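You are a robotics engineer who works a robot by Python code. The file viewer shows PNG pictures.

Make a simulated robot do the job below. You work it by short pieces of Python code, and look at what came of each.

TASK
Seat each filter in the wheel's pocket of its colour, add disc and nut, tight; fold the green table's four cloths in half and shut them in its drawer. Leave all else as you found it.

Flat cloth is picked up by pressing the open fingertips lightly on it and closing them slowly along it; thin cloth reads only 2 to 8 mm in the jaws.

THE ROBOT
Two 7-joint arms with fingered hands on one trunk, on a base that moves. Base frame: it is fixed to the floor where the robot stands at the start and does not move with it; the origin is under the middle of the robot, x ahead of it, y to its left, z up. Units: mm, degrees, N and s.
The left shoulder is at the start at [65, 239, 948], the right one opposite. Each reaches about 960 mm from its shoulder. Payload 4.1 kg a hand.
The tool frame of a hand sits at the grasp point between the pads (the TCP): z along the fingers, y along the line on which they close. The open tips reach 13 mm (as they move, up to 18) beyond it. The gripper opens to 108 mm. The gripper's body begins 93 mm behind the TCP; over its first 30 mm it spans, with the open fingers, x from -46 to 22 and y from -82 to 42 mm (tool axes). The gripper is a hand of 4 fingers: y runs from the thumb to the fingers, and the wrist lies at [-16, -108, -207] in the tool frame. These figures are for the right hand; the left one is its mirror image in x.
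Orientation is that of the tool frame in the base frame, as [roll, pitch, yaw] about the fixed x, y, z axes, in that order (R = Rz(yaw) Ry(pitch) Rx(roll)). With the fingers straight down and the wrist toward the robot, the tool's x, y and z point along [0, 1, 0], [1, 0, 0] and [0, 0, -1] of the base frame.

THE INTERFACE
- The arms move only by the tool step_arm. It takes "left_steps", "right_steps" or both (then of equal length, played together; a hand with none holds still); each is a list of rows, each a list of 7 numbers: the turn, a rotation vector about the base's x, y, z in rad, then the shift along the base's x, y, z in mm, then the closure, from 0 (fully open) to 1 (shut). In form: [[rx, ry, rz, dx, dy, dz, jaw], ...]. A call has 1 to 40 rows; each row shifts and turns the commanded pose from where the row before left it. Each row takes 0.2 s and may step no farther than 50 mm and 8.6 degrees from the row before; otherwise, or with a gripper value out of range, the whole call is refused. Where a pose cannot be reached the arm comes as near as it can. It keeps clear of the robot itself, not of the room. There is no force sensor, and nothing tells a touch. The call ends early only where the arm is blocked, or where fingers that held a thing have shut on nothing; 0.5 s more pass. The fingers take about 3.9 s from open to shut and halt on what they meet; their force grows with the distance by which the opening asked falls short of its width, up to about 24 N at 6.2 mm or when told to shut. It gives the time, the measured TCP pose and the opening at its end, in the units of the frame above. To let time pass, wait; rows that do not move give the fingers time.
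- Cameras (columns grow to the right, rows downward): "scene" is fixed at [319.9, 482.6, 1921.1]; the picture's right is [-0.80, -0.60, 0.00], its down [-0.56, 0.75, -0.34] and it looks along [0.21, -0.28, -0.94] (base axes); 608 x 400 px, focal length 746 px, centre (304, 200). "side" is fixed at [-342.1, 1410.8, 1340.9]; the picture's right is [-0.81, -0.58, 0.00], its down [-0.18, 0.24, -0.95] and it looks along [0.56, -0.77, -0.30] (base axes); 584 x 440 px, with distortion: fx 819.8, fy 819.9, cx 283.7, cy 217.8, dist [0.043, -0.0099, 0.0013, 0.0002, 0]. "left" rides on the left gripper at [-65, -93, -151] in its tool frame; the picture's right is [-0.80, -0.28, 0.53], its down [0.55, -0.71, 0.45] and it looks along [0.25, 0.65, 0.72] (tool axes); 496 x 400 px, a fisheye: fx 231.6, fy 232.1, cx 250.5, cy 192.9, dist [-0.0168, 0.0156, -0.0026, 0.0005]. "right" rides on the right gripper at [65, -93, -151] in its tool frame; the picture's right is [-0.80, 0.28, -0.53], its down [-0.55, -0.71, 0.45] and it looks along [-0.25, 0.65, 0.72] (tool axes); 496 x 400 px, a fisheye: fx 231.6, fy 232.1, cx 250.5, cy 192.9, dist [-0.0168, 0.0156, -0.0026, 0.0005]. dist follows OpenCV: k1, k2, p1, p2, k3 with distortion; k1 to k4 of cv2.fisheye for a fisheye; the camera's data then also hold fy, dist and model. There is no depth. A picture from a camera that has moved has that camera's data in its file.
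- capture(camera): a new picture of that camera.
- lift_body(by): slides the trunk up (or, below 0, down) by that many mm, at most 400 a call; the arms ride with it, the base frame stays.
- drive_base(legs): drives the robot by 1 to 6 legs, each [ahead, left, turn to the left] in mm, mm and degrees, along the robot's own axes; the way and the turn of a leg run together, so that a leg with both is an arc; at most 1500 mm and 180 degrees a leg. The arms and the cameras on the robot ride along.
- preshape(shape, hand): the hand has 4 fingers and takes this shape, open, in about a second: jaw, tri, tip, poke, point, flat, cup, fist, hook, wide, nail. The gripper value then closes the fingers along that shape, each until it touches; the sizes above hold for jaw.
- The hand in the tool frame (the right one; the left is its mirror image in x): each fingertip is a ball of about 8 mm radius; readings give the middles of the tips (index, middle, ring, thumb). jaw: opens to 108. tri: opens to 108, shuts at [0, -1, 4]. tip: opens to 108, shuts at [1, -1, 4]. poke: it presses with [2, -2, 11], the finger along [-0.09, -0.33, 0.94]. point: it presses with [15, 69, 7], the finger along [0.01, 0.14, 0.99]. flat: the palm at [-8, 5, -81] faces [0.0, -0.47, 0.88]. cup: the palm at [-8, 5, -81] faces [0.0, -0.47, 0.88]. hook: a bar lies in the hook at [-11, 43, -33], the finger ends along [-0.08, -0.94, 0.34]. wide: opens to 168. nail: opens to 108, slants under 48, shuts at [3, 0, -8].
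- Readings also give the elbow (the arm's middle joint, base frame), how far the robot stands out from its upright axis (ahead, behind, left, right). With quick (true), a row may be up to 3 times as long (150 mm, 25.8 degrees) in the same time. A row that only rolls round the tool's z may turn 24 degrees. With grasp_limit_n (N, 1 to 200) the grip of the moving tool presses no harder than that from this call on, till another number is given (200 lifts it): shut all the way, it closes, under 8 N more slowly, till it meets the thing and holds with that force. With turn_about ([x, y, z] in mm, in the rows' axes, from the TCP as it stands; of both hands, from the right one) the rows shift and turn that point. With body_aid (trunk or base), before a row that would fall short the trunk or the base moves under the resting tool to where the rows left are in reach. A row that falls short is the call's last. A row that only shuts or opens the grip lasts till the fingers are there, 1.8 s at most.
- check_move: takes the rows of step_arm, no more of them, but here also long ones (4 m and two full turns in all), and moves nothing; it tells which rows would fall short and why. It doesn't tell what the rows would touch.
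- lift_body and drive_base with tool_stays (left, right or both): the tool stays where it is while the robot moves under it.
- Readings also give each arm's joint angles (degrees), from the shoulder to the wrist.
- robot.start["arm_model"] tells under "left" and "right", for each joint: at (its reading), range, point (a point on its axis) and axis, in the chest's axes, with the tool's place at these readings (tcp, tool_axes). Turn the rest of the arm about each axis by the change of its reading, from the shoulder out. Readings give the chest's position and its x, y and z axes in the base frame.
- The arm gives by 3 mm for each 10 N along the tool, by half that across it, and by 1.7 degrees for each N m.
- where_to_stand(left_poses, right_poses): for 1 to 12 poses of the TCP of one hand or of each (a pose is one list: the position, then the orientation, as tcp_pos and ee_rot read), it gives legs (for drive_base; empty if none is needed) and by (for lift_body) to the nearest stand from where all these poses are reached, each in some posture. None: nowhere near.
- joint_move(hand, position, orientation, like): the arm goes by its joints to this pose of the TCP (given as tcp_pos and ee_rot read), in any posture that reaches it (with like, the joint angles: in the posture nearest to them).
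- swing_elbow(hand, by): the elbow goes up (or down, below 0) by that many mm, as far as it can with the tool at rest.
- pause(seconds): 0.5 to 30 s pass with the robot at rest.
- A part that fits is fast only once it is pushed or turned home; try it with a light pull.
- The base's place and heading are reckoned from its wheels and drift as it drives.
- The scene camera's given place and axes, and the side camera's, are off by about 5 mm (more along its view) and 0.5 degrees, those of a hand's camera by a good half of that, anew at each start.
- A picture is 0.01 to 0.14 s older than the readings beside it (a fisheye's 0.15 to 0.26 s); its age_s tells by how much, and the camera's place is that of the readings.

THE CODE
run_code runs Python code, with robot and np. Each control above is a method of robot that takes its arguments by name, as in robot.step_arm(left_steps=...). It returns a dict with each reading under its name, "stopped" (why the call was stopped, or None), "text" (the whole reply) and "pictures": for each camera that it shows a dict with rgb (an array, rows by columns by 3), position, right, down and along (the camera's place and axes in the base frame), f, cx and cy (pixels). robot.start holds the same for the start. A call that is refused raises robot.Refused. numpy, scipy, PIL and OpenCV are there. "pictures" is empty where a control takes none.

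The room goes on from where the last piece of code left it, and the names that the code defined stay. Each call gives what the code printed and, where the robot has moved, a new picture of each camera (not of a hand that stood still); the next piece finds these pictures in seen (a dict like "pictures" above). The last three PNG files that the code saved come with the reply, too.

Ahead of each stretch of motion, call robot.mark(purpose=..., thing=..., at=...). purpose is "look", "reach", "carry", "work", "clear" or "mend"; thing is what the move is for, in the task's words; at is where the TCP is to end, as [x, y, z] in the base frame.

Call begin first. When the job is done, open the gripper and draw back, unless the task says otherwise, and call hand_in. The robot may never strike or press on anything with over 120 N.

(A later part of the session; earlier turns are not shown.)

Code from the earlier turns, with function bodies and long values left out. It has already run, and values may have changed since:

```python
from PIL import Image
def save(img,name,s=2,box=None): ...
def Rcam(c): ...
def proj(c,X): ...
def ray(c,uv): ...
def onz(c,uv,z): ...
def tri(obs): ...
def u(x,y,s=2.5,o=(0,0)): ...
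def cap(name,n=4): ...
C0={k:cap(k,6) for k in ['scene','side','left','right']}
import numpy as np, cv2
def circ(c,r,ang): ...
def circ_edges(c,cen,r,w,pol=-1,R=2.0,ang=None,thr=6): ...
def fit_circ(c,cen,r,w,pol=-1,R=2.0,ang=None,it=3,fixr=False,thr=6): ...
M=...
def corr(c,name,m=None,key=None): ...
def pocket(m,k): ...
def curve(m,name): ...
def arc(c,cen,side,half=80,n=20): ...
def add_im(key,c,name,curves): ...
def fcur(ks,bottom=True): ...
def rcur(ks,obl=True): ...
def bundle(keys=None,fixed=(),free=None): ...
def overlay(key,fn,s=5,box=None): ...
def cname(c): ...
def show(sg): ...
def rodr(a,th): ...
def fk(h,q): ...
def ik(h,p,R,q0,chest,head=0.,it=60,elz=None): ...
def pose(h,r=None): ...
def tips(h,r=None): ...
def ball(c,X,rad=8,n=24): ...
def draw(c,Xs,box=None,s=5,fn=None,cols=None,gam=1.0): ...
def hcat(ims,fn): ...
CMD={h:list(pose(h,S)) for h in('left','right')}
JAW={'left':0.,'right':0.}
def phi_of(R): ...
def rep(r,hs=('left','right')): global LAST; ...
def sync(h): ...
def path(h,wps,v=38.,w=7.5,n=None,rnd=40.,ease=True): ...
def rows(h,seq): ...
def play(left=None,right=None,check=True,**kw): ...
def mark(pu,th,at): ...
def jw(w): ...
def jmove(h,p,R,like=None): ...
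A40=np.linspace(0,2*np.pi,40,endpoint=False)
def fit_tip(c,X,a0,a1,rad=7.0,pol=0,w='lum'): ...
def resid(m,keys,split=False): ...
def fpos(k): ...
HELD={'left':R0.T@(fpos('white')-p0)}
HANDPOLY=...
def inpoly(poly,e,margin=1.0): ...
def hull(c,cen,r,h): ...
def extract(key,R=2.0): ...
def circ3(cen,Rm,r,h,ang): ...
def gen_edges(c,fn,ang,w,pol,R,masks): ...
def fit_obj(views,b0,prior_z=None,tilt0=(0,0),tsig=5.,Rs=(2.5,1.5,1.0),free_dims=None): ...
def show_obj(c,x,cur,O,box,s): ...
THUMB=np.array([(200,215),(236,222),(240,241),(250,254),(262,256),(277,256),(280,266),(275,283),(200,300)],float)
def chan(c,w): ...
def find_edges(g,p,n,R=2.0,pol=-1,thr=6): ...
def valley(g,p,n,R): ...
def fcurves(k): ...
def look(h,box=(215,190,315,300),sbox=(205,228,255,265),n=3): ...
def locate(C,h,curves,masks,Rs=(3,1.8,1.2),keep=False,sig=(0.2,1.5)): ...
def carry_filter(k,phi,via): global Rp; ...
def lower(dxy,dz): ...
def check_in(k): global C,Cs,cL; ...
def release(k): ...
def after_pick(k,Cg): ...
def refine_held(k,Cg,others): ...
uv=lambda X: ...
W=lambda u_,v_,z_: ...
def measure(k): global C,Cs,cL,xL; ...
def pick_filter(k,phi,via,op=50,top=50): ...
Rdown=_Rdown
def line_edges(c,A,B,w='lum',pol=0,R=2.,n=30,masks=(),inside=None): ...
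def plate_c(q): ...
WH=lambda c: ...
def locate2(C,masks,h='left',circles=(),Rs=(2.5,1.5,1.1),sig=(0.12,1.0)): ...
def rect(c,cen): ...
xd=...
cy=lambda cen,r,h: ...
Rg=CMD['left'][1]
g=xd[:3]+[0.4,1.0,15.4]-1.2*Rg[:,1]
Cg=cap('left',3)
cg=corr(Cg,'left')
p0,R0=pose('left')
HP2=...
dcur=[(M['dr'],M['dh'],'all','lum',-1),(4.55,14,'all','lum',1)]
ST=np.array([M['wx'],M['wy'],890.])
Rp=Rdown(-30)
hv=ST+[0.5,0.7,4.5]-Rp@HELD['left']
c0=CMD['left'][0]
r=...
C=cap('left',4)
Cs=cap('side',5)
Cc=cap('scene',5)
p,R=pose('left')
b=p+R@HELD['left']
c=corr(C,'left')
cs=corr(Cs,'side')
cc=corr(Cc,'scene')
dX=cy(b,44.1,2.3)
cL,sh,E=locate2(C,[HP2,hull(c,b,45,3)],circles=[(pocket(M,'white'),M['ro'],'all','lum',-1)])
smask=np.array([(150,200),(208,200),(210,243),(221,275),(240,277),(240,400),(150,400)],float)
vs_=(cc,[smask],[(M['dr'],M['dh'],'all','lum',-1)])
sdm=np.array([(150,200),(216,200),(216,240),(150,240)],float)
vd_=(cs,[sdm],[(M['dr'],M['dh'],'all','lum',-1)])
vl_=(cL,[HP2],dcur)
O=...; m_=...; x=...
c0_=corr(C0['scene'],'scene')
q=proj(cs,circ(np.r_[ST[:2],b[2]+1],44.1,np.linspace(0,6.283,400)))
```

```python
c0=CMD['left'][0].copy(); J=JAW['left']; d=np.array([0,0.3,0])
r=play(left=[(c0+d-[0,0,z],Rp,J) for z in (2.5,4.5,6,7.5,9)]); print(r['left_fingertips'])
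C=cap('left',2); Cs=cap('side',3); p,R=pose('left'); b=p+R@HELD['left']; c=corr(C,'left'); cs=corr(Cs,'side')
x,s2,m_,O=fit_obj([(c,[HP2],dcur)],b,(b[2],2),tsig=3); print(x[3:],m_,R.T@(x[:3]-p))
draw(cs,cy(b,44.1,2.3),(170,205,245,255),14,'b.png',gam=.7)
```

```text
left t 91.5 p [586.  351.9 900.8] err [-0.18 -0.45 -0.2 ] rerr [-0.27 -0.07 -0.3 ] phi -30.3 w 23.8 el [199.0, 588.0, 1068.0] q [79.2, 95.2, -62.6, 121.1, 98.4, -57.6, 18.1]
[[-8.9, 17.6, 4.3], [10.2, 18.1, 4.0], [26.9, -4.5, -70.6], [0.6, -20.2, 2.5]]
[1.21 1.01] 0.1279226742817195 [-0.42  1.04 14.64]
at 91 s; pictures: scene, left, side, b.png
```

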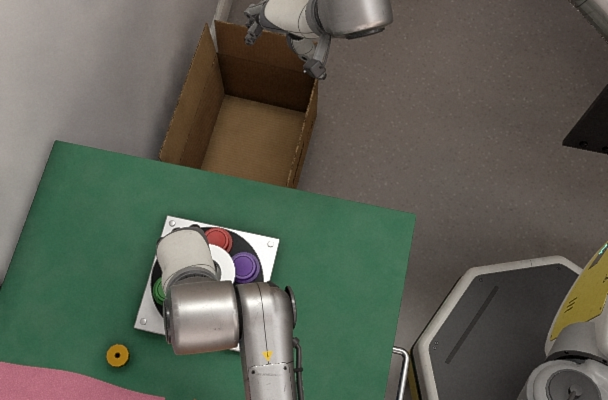

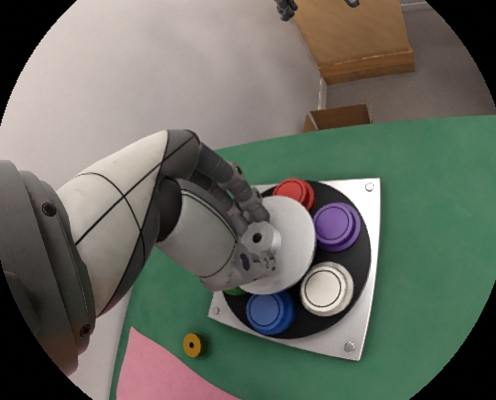

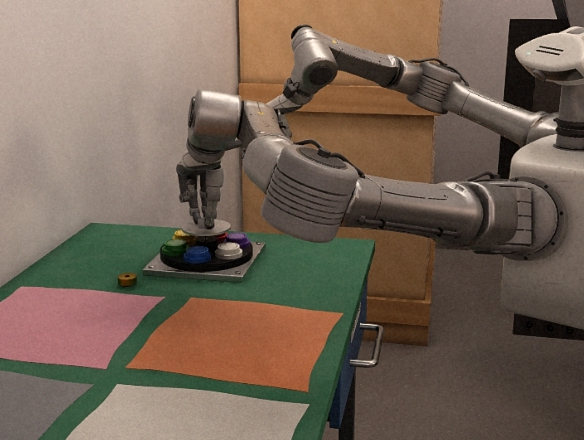

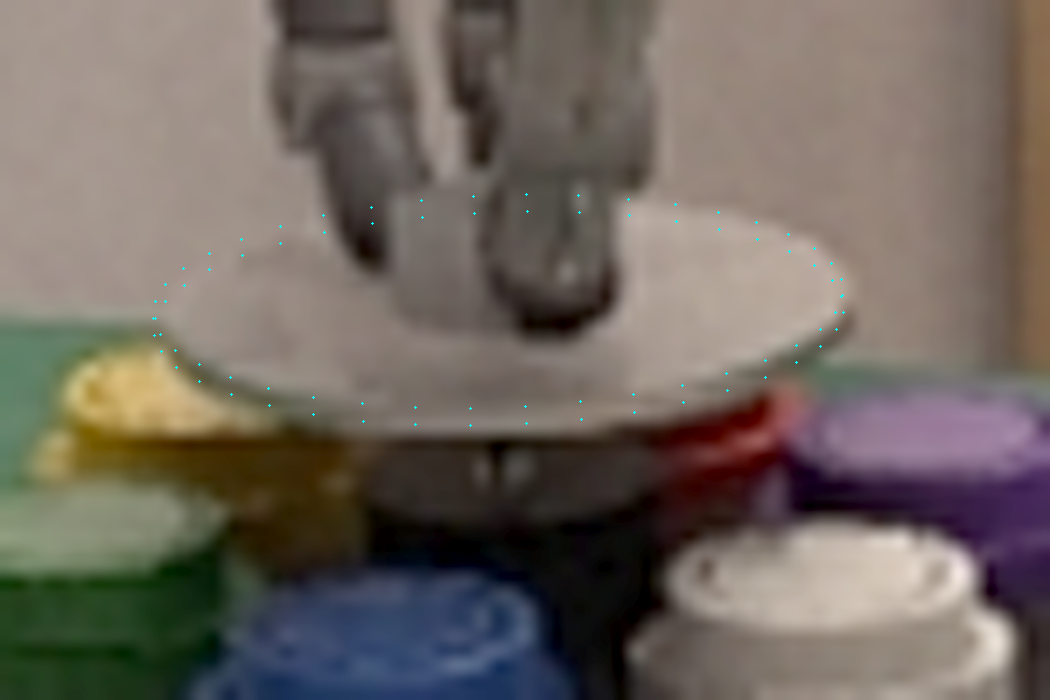

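```python
c0=CMD['left'][0].copy()
r=play(left=[(c0-[0,0,z],Rp,J) for z in (4,9,14,18,21,23)]); print(r['left_fingertips'])
C=cap('left',3); Cs=cap('side',3); p,R=pose('left'); b=p+R@HELD['left']; c=corr(C,'left'); cs=corr(Cs,'side'); print(b)
draw(cs,cy(b,44.1,2.3),(160,215,255,270),14,'b.png',gam=.7); draw(c,[],(190,170,340,320),7,'a.png')
```

```text
left t 93.2 p [586.2 351.7 880.7] err [ 0.02 -0.65  2.7 ] rerr [-0.24 -0.21 -0.3 ] phi -30.3 w 23.8 el [198.0, 590.0, 1062.0] q [76.9, 95.3, -63.4, 122.3, 96.0, -54.9, 18.8]
[[-8.9, 17.6, 4.3], [10.1, 17.2, 4.0], [26.9, -4.5, -70.6], [0.6, -20.2, 2.5]]
[587.14 350.77 865.21]
at 93 s; pictures: scene, left, side, b.png, a.png
```

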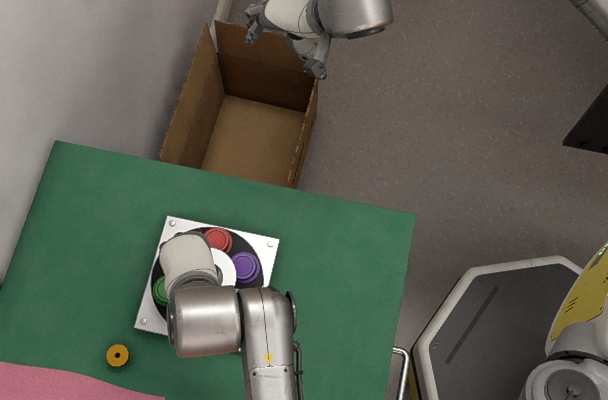

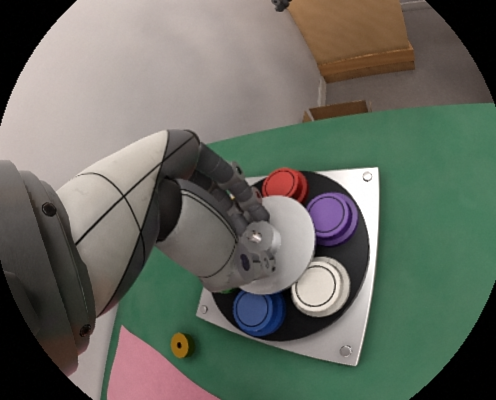

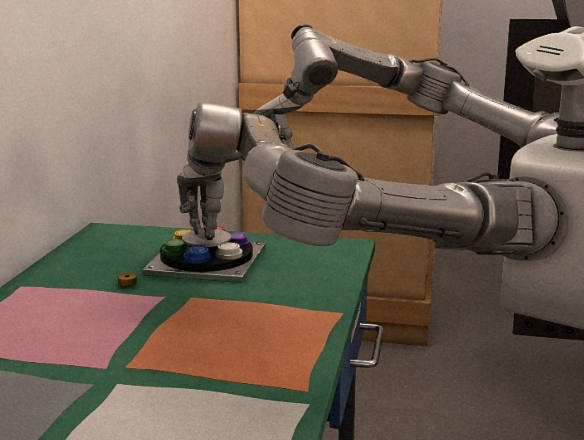

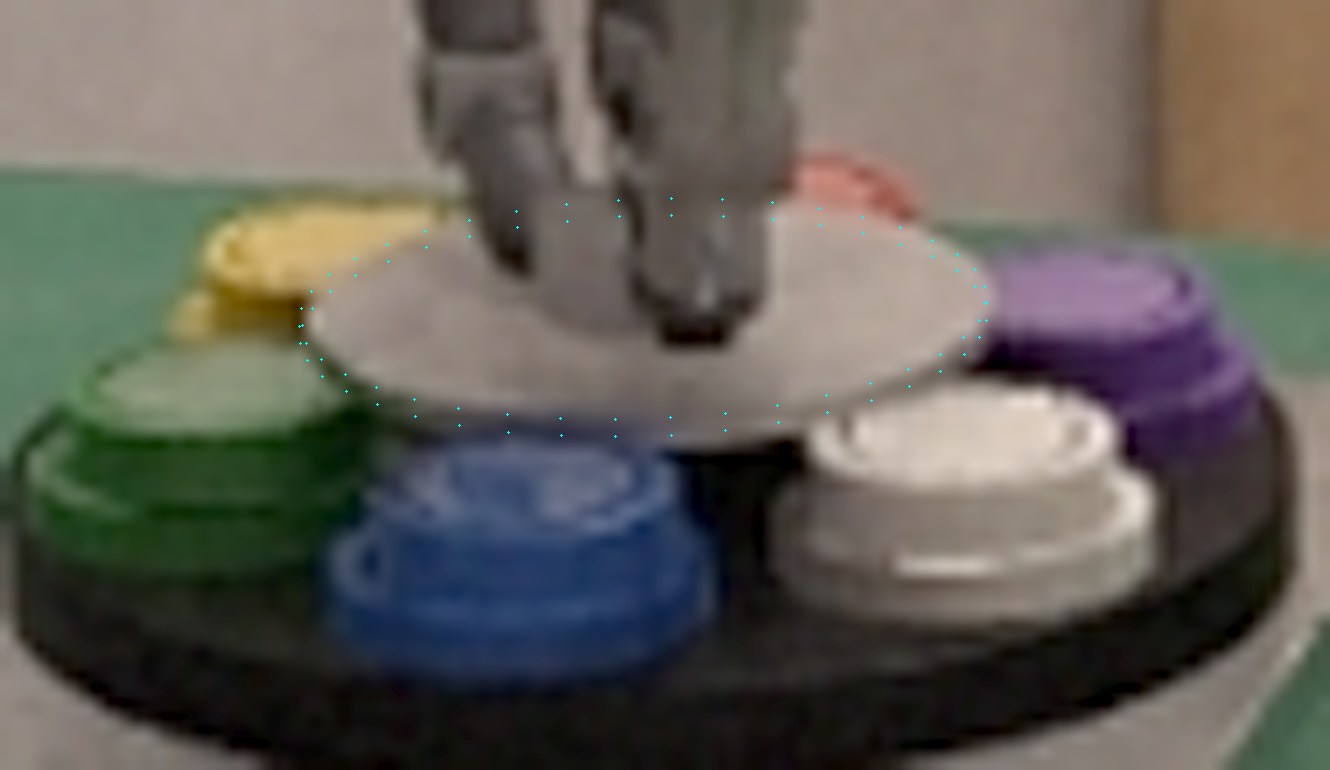

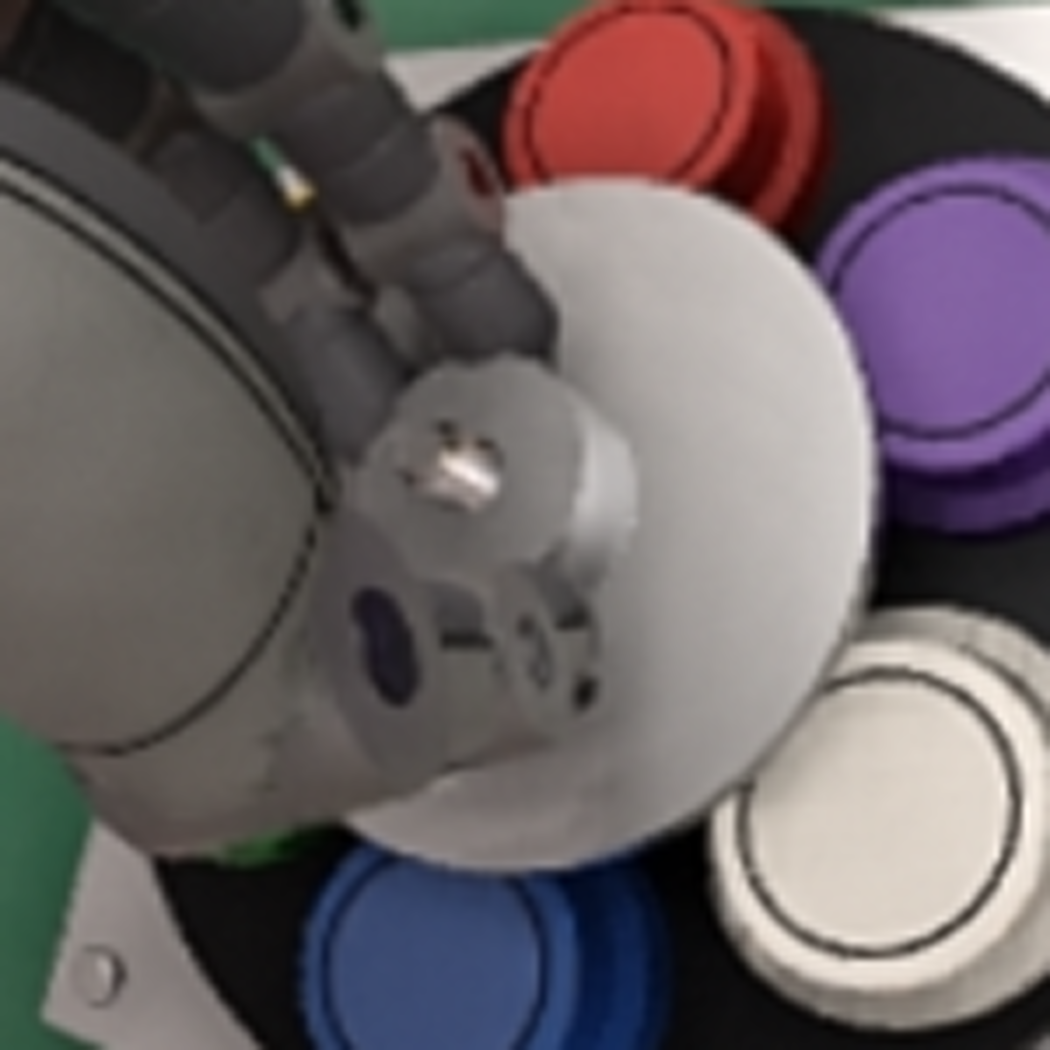

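```python
c0=CMD['left'][0].copy(); mark('clear','disc',c0+[0,0,32])
play(left=[(c0+[0,0,3],Rp,J),(c0+[0,0,3],Rp,jw(38)),(c0+[0,0,12],Rp,jw(41)),(c0+[0,0,32],Rp,jw(43))])
npos=np.array([M['nx'],M['ny'],M['zt']]); PH0=55
mark('reach','nut',npos+[0,0,14])
c0=CMD['left'][0].copy()
r=play(left=path('left',[(c0+[5,30,10],Rdown(-15),None),(npos+[0,-10,70],Rdown(PH0-5),jw(48)),(npos+[0,0,40],Rdown(PH0),jw(48))],rnd=20))
C=cap('left',4); Cs=cap('side',5); Cc=cap('scene',4)
c=corr(C,'left'); cs=corr(Cs,'side')
hcat([draw(cs,cy(npos,15.6,12.7),(112,265,142,295),20,gam=.6),draw(c,cy(npos,15.6,12.7),(245,220,310,285),10,gam=.7)],'a.png')
draw(cs,cy(np.r_[ST[:2],879.],4,11),(160,215,255,270),14,'b.png',gam=.7)
```

```text
left t 95.3 p [586.3 351.4 910.5] err [ 0.12 -0.95  0.5 ] rerr [-0.19 -0.12 -0.4 ] phi -30.4 w 42.9 el [200.0, 587.0, 1069.0] q [79.5, 95.0, -61.3, 120.4, 99.3, -59.0, 17.8]
left t 98.3 p [624.1 512.3 861.7] err [ 0.2  -0.62 -0.54] rerr [-0.36  0.01 -0.  ] phi 55.0 w 47.7 el [236.0, 581.0, 1045.0] q [76.3, 89.2, -70.1, 112.1, 65.1, -90.1, 95.9]
at 98 s; pictures: scene, left, side, a.png, b.png
```

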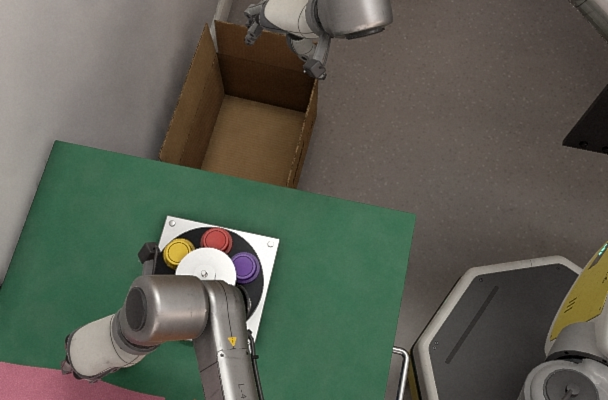

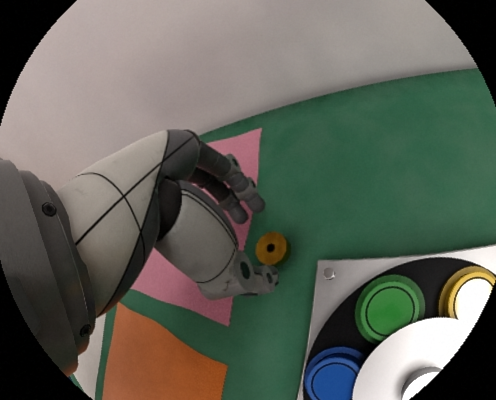

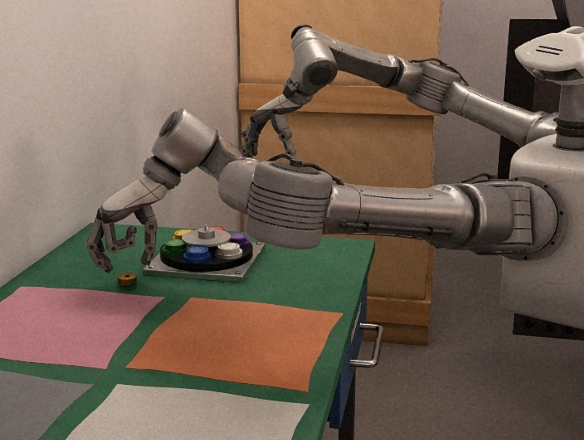

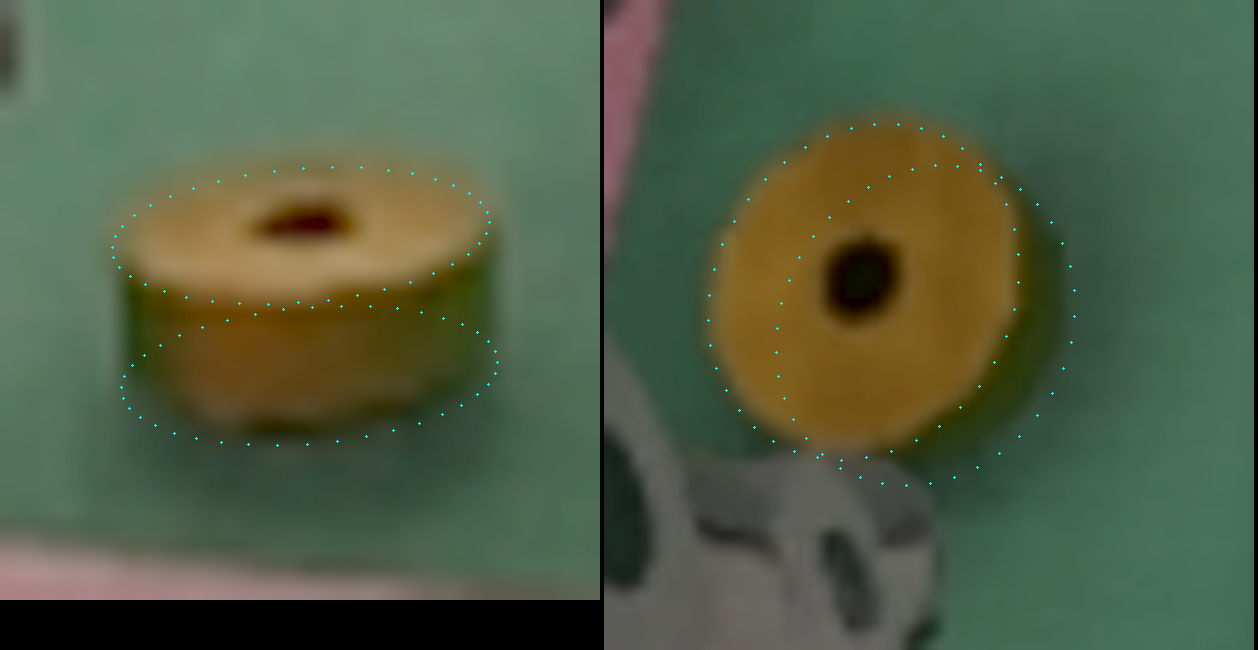

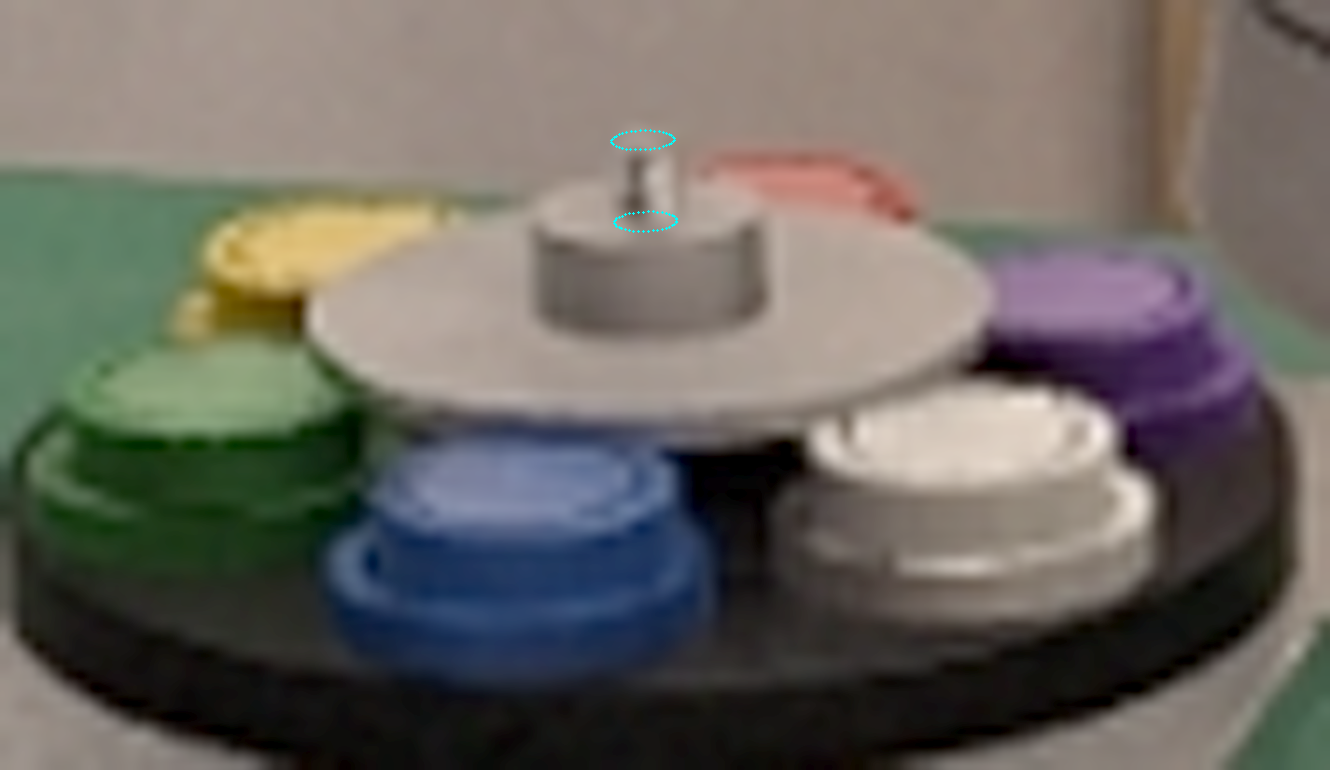

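```python
ncur=[(15.8,13,'all',[1,0,-.5],-1),(4.3,13,'all',[1,.5,0],1)]
xn,s2,m_,O=fit_obj([(c,[HANDPOLY+[0,10]],ncur)],npos,(M['zt'],.05),tsig=.1); print(xn[:3]-npos,m_)
Rg=CMD['left'][1]; g=xn[:3]+[0,0.6,14.0]-1.2*Rg[:,1]
r=play(left=[(g+[0,0,z],Rg,jw(48)) for z in (17,8,3,0)])
assert np.linalg.norm(pose('left')[0]-g)<2.2
r=play(left=[(g,Rg,jw(16))],grasp_limit_n=14); print(r['left_fingertips'])
Cg=cap('left',3); cg=corr(Cg,'left'); p0,R0=pose('left')
x,s2,m_,O=fit_obj([(cg,[THUMB+[0,-5]],ncur)],xn[:3],(M['zt'],.05),tsig=.1); print(x[:3]-xn[:3],m_,R0.T@(x[:3]-p0)); XN0=x.copy()
Image.fromarray(show_obj(cg,x,ncur,O,(220,195,310,290),8)).save('a.png')
HELD['left']=R0.T@(x[:3]-p0)
for ph in (55,70):
    pz=ST+[0,0,15]; seq=path('left',[(CMD['left'][0]+[0,0,70],None,None),(pz,Rdown(ph),None)])
    rr=rows('left',seq)+[[0,0,-np.radians(20),0,0,0,.8]]*10
    print(ph,robot.check_move(left_steps=rr)['text'])
```

```text
[ 0.77 -0.02 -0.  ] 0.3565065863084047
left t 99.4 p [623.9 511.1 836. ] err [-0.08 -1.42 -0.24] rerr [-0.3   0.09 -0.1 ] phi 54.9 w 47.7 el [236.0, 582.0, 1041.0] q [75.1, 89.2, -72.8, 113.1, 63.2, -87.5, 98.0]
left t 100.9 p [624.  511.5 835.7] err [ 0.02 -1.02 -0.54] rerr [-0.3   0.09 -0.1 ] phi 54.9 w 26.4 el [236.0, 582.0, 1040.0] q [75.0, 89.2, -72.8, 113.0, 63.2, -87.4, 98.0]
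[[-9.7, 17.4, 4.0], [9.5, 20.0, 3.3], [27.1, -6.5, -65.9], [0.7, -21.9, 2.7]]
[-1.17  0.85  0.  ] 0.24806932750757643 [ 1.73  1.63 13.45]
55 every row is in reach
left fingertips at the last pose, as now bent (base frame): [[566.0, 348.0, 901.0], [576.0, 330.0, 901.0], [608.0, 332.0, 971.0], [605.0, 362.0, 902.0]]
70 every row is in reach
left fingertips at the last pose, as now bent (base frame): [[567.0, 343.0, 901.0], [581.0, 328.0, 901.0], [612.0, 339.0, 971.0], [601.0, 366.0, 902.0]]
at 101 s; pictures: scene, left, side, a.png
```

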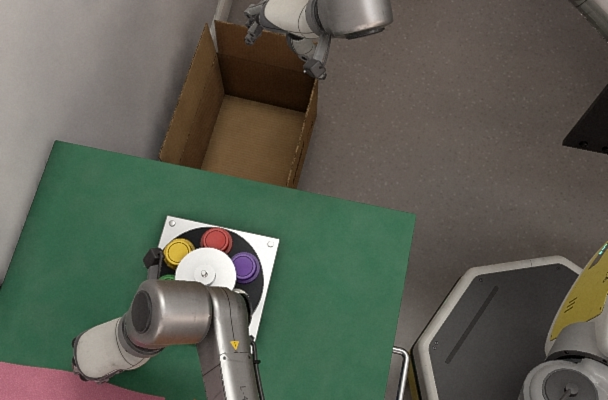

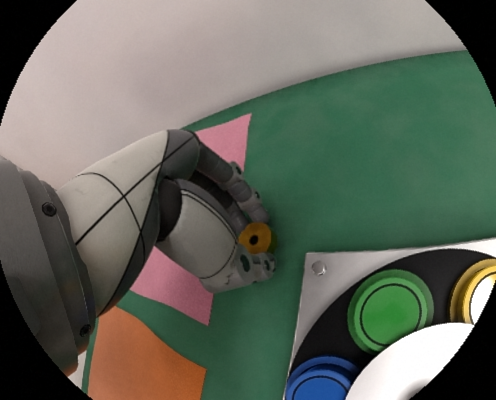

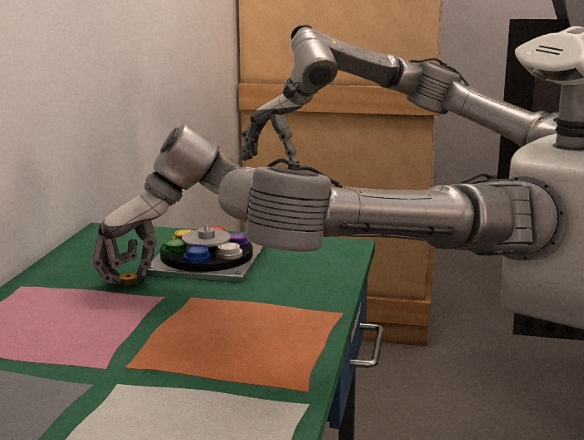

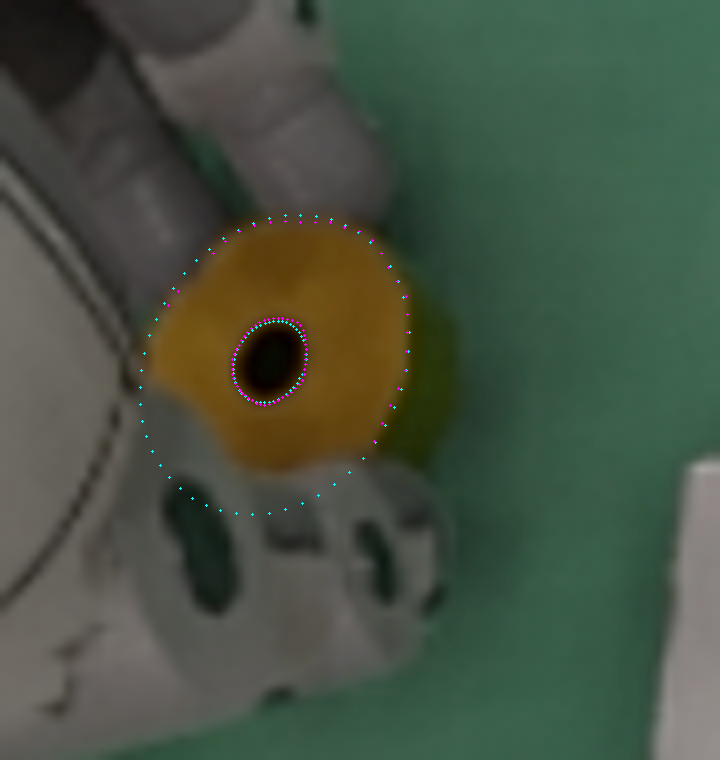

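```python
Rp=Rdown(55); hv=ST+[0.3,0.8,4.5]-Rp@HELD['left']
mark('carry','nut',hv-[0,0,6]); c0=CMD['left'][0]
r=play(left=path('left',[(c0+[0,0,60],None,None),((595,390,922),None,None),(hv+[0,0,12],Rp,None),(hv,Rp,None)],rnd=15))
C=cap('left',4); Cs=cap('side',6); Cc=cap('scene',4)
p,R=pose('left'); b=p+R@HELD['left']; c=corr(C,'left'); cs=corr(Cs,'side'); cc=corr(Cc,'scene')
nX=cy(b,15.8,13)
draw(cs,nX+cy(ST-[0,0,10],4,10),(185,200,230,240),24,'b.png',gam=.7); draw(c,nX+[circ(np.r_[ST[:2],867.3],44.1,A40),circ(np.r_[ST[:2],879.5],15,A40)],(200,170,340,320),7,'c.png')
```

```text
left t 103.0 p [586.6 348.4 908.5] err [-0.75 -0.56  0.55] rerr [ 0.06  0.08 -0.1 ] phi 54.9 w 23.5 el [295.0, 536.0, 1088.0] q [94.4, 79.7, -76.1, 126.3, 76.8, -105.9, 117.2]
at 103 s; pictures: scene, left, side, b.png, c.png
```

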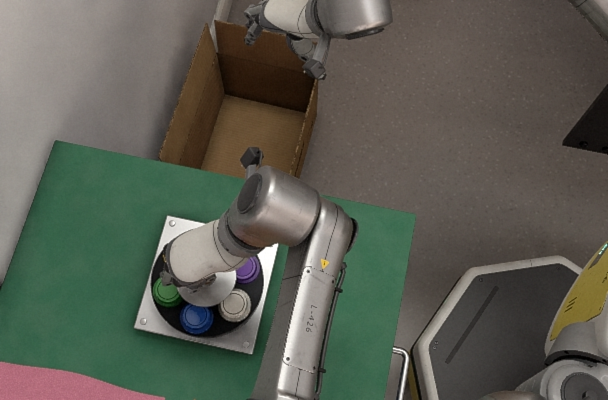

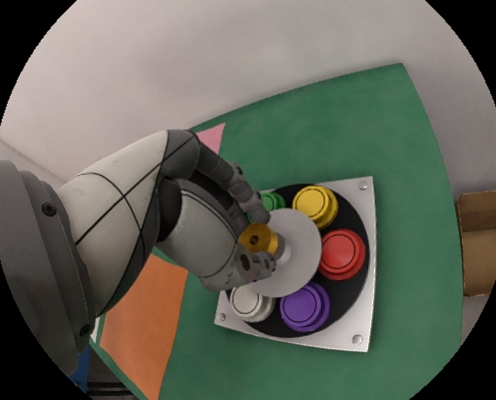

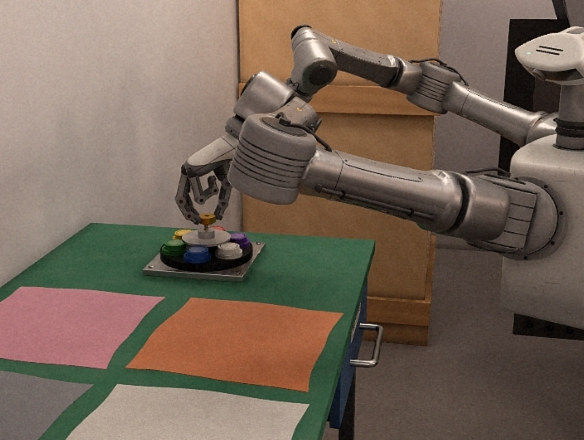

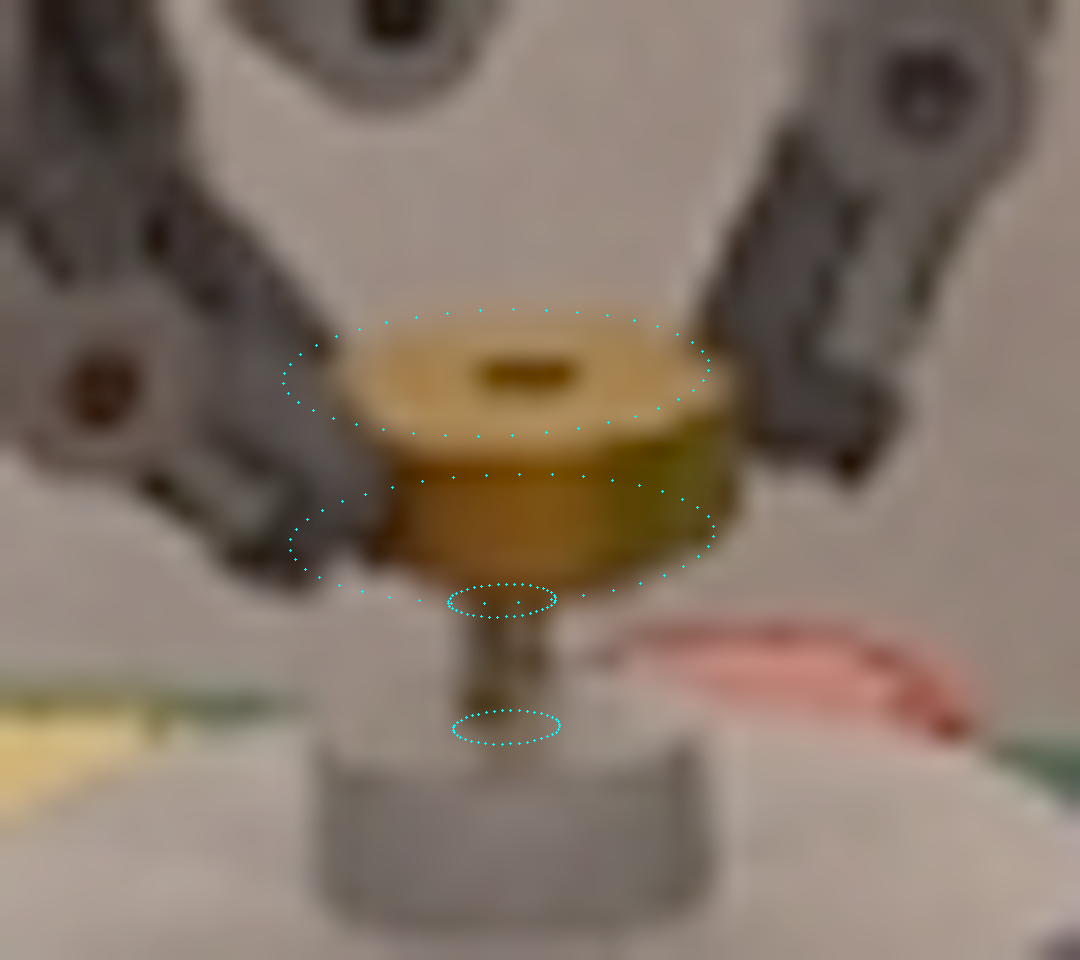

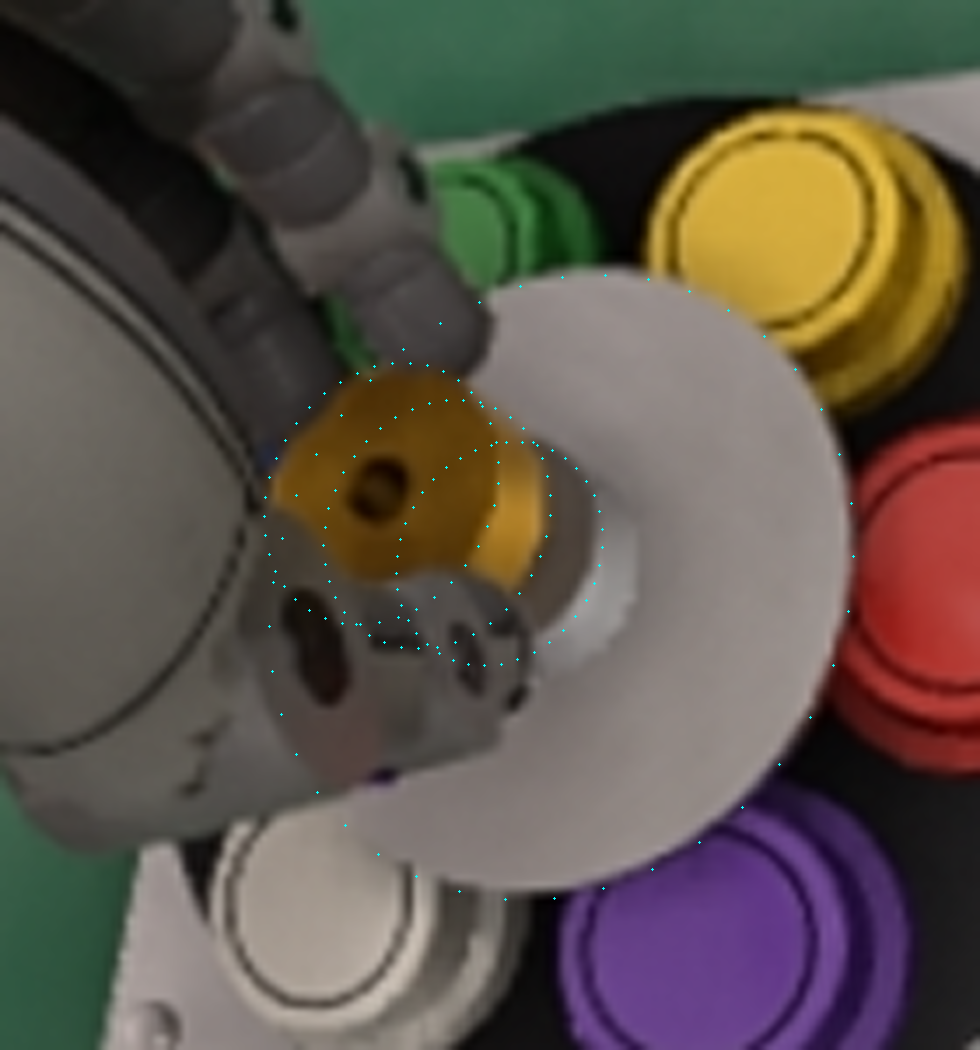

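```python
cL,sh,E=locate2(C,[HP2,hull(c,b,17,13)],circles=[(np.r_[ST[:2],867.3],44.1,'all','lum',-1),(pocket(M,'yellow'),M['ro'],'far','lum',-1)])
xdisc,s2,m_,O=fit_obj([(cL,[HP2,hull(c,b,17,13)],[(44.1,2.3,'all','lum',-1)])],np.r_[ST[:2],865.],(865,.05),tsig=.1); print('disc',xdisc[:3]-ST,m_)
hp=u(379,489,7,(200,170))
g_=255*((C['f32']@[1,.5,0]/1.5)/255)**2.2; yy,xx=np.mgrid[232:248,246:262]; w_=np.clip(np.percentile(g_[232:248,246:262],75)*0.8-g_[232:248,246:262],0,None); w_=np.minimum(w_,w_.max()*.5)*(np.hypot(xx-hp[0],yy-hp[1])<6); hp2=((w_*xx).sum()/w_.sum(),(w_*yy).sum()/w_.sum()); print(hp,hp2)
g_=Cs['f32']@[.5,.5,0]; print(np.arange(196,218)); print(g_[211:232,196:218].round().astype(int))
hs=u(527,373,24,(185,200))
X,res=tri([(cL,hp2),(cs,hs)]); print('hole top',X-ST,res)
for z in (17,18,19): print(z,onz(cL,hp2,890+z)[0]-ST,proj(cs,onz(cL,hp2,890+z)[0]))
print(proj(cs,ST+[0,0,18]),proj(cs,ST-[0,0,5]),hs)
```

```text
locate n 93 res 0.17 rot [0.04 0.03 0.05] tcp shift [-1.13 -0.2   0.23]
disc [ -0.45   1.01 -25.  ] 0.14759166969341403
(253.71428571428572, 239.42857142857144) (np.float64(253.75554213730442), np.float64(239.64072349343132))
[196 197 198 199 200 201 202 203 204 205 206 207 208 209 210 211 212 213 214 215 216 217]
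[[ 46  93 119 118 117 117 118 117 118 118 120 120 120 118 118 117 118 122  82  31  36  40]
 [ 38  56 103 120 118 120 121 121 122 122 122 122 123 122 120 120 121 118  49  32  38  41]
 [ 38  38  63 112 122 119 120 119 120 119 121 120 118 116 114 114 120  96  38  34  38  39]
 [ 44  39  36  92 115 112 114 116 120 118 114 116 116 117 117 114 112  85  44  33  35  38]
 [ 53  52  60  96 113 114 114 118 104  61  49  50  58 107 119 116 114 109  91  56  33  36]
 [ 52  55  60  76 111 118 117 120 117  95  92  88 102 121 119 119 119 117  99  57  32  36]
 [ 50  54  56  52  85 120 122 123 123 123 126 129 128 125 120 122 112  74  54  42  29  34]
 [ 45  52  55  49  51  64  88 101 102 104 105 108 102  92  70  60  48  50  51  50  30  25]
 [ 31  39  50  49  44  36  41  51  55  58  63  67  65  58  49  46  47  52  52  55  76  57]
 [ 42  28  40  43  39  31  43  54  58  63  66  70  68  61  51  47  47  52  49  49 111 110]
 [ 34  26  36  36  38  27  45  55  61  65  68  70  67  62  52  48  48  54  51  63 113 112]
 [ 21  30  33  33  21  27  43  55  62  64  67  70  68  62  54  48  46  52  55 104 114 113]
 [ 24  24  51  78  41  48  44  51  59  64  69  70  67  56  46  48  62  87 110 113 112 111]
 [ 58  48  84 122 114 115  87  70  49  48  53  54  57  57  64  83 114 115 111 110 112 112]
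 [116 107 112 118 115 119 120 107  65  38  55  52  99 105 105 111 114 114 113 116 117 115]
 [117 115 114 116 114 114 116 110  67  39  60  68 121 120 105  95  90  90  94 102  99  90]
 [117 113 113 115 115 114 114 109  69  45  50  51  97  96  88 118 118 123 132 137 138 136]
 [110 108 114 115 114 110 108  99  63  48  62  68 100 121 124 133 133 131 128 126 130 132]
 [ 89  97 110 115 113 110 108 102  52  40  63  82 101 115 116 130 136 141 138 136 137 137]
 [127 124 111 116 108 111 109 104  82  68  78  86 105 115 116 124 127 118 127 148 145 146]
 [142 127  91 105 106 111 108 105 100  78  78  86 104 111 113 108  97  76 114 142 140 141]]
hole top [-1.88 -0.73 18.2 ] [array([0.1, 0.8]), array([-0.3, -0.1])]
17 [-1.41  0.67 17.  ] [[205.46 215.72]]
18 [-1.41 -0.08 18.  ] [[205.72 215.09]]
19 [-1.41 -0.83 19.  ] [[205.97 214.45]]
[[205.09 214.96]] [[205.52 227.17]] (206.47916666666666, 215.0625)
at 103 s; pictures: none, as the robot has not moved
```

```python
c0=CMD['left'][0].copy(); J=JAW['left']; d=np.array([1.4,1.7,0])
r=play(left=[(c0+d-[0,0,z],Rp,J) for z in (1.5,3.5,5.5,7.5)]); print(r['left_fingertips'])
def nutlook(n=4,pr=True):
    global C,Cs,c,cs
    C=cap('left',3); Cs=cap('side',n); p,R=pose('left'); b=p+R@HELD['left']; c=corr(C,'left'); cs=corr(Cs,'side'); print('b-ST',b-ST)
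    bb=np.r_[ST[:2],b[2]]
    hcat([draw(cs,cy(bb,15.8,13),(185,203,230,243),18,gam=.7),draw(c,cy(b,15.8,13),(220,200,300,290),8,gam=.7)],'a.png')
    if pr: print(np.arange(196,218)); print((Cs['f32']@[.5,.5,0])[216:232,196:218].round().astype(int))
nutlook()
```

```text
left t 104.3 p [588.9 350.  900.2] err [ 0.15 -0.66 -0.25] rerr [ 0.06  0.08 -0.1 ] phi 54.9 w 23.3 el [295.0, 537.0, 1084.0] q [93.4, 79.6, -76.4, 126.3, 75.8, -105.2, 117.3]
[[-10.2, 17.1, 3.4], [8.9, 19.7, 4.0], [27.6, -3.8, -71.1], [1.1, -20.7, 2.4]]
b-ST [ 1.84  1.85 -3.25]
[196 197 198 199 200 201 202 203 204 205 206 207 208 209 210 211 212 213 214 215 216 217]
[[ 63 108 116 116 118 119 117 116 118 118 119 119 118 116 116 116 104  51  34  36  40  38]
 [ 32  79 116 119 120 121 118 116 116 117 119 118 116 116 116 118  87  34  32  34  39  35]
 [ 28  49 100 116 111 112 113 117 118 116 119 118 115 113 112 108  74  30  26  33  38  32]
 [ 42  54  98 113 112 113 115 100  75  59  67  83 114 116 116 112  99  71  42  33  38  30]
 [ 50  54  85 111 114 114 115  98  79  68  79  97 116 119 116 114 114  98  49  30  33  32]
 [ 50  49  53  86 116 119 121 121 122 122 125 125 124 123 122 113  68  38  27  27  30  34]
 [ 49  50  46  45  58  77 110 111 110 113 112  97  86  72  46  43  34  30  30  21  24  27]
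 [ 39  48  46  40  33  40  53  56  57  64  64  60  55  53  48  45  38  33  49  46  43  50]
 [ 26  41  41  36  35  42  54  58  62  66  66  62  59  55  53  47  38  31  74 121 114 119]
 [ 30  37  38  33  36  47  55  59  64  67  66  64  61  56  51  47  40  31  86 117 115 118]
 [ 32  33  30  22  33  48  55  60  64  66  66  64  60  55  50  44  40  46  95 100  94  90]
 [ 26  47  49  26  38  44  52  59  62  64  65  63  59  52  52  57  83 104 130 134 134 135]
 [ 23  63 108  98  88  53  47  46  51  57  52  47  44  42  72 107 110 110 123 127 128 129]
 [ 60  83  97  93  94  80  62  56  37  29  24  51  64  67  86  97 105 122 130 136 136 135]
 [125 119  94  89  91  85  72  71  57  43  36  47  69  74  86  96 106 114 122 145 144 144]
 [138 122  82  84  89  83  71  66  70  35  29  43  62  74  85  93  85  72 105 139 138 136]]
at 104 s; pictures: scene, left, side, a.png
```

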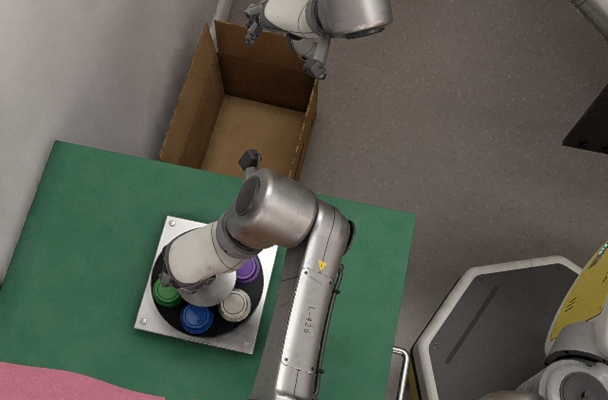

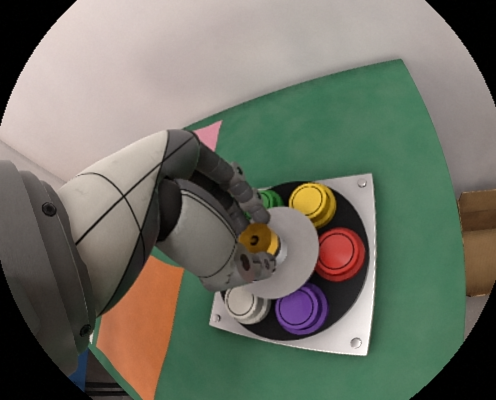

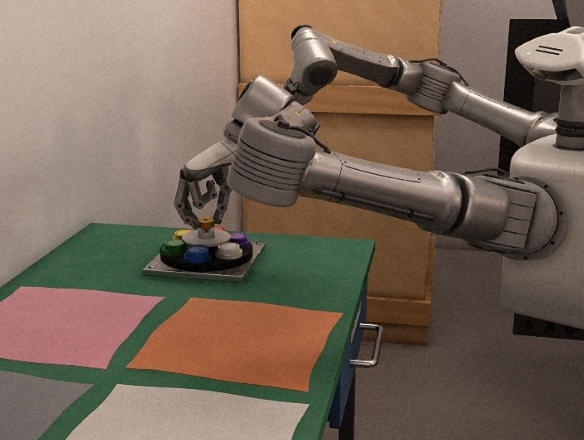

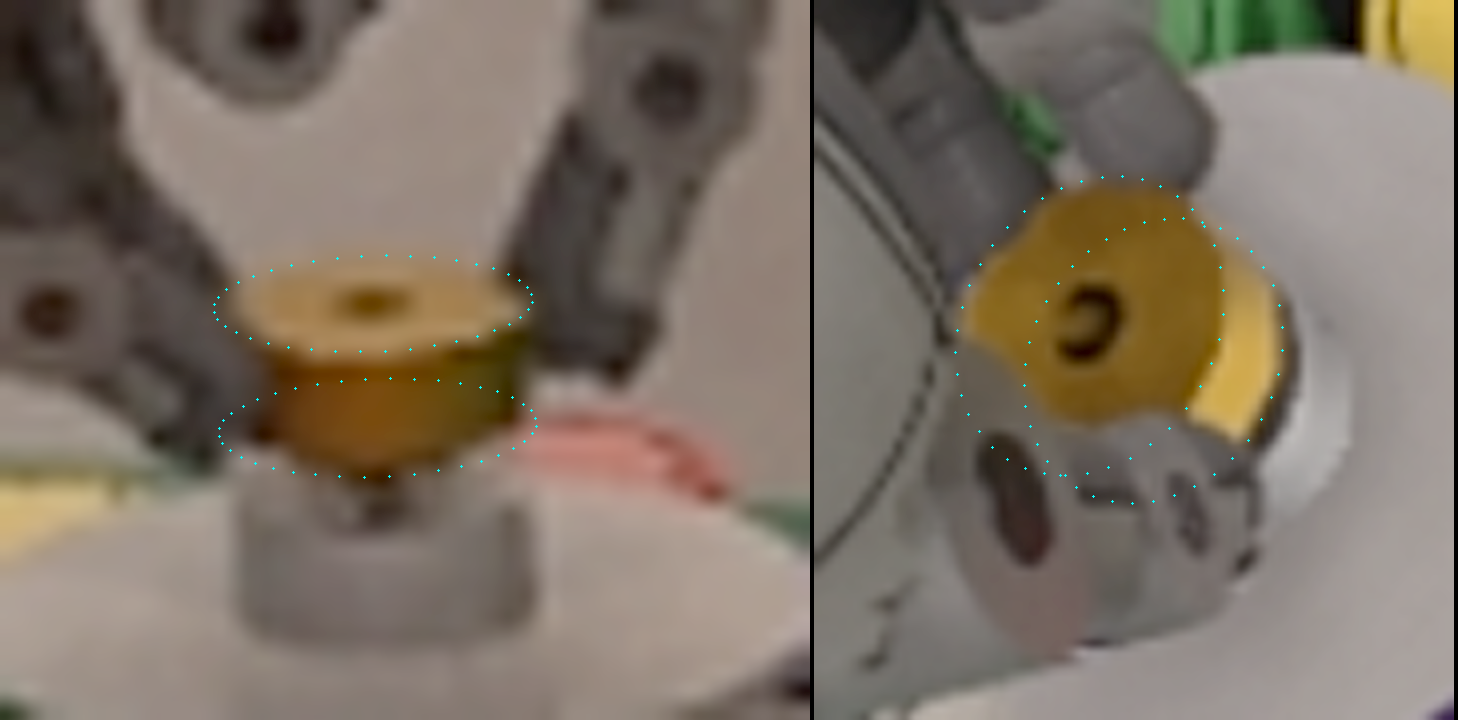

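```python
c0=CMD['left'][0].copy()
r=play(left=[(c0-[0,0,z],Rp,J) for z in (1.5,3)]); print(r['left_fingertips']); nutlook(pr=False)
```

```text
left t 105.2 p [588.8 350.  899.5] err [ 0.05 -0.66  2.05] rerr [ 0.08 -0.06 -0.1 ] phi 54.9 w 23.5 el [295.0, 538.0, 1084.0] q [93.2, 79.6, -76.4, 126.4, 75.5, -105.1, 117.4]
[[-10.2, 17.1, 3.4], [8.9, 19.7, 4.0], [27.6, -3.8, -71.1], [1.1, -20.7, 2.4]]
b-ST [ 1.77  1.86 -3.95]
at 105 s; pictures: scene, side, a.png
```

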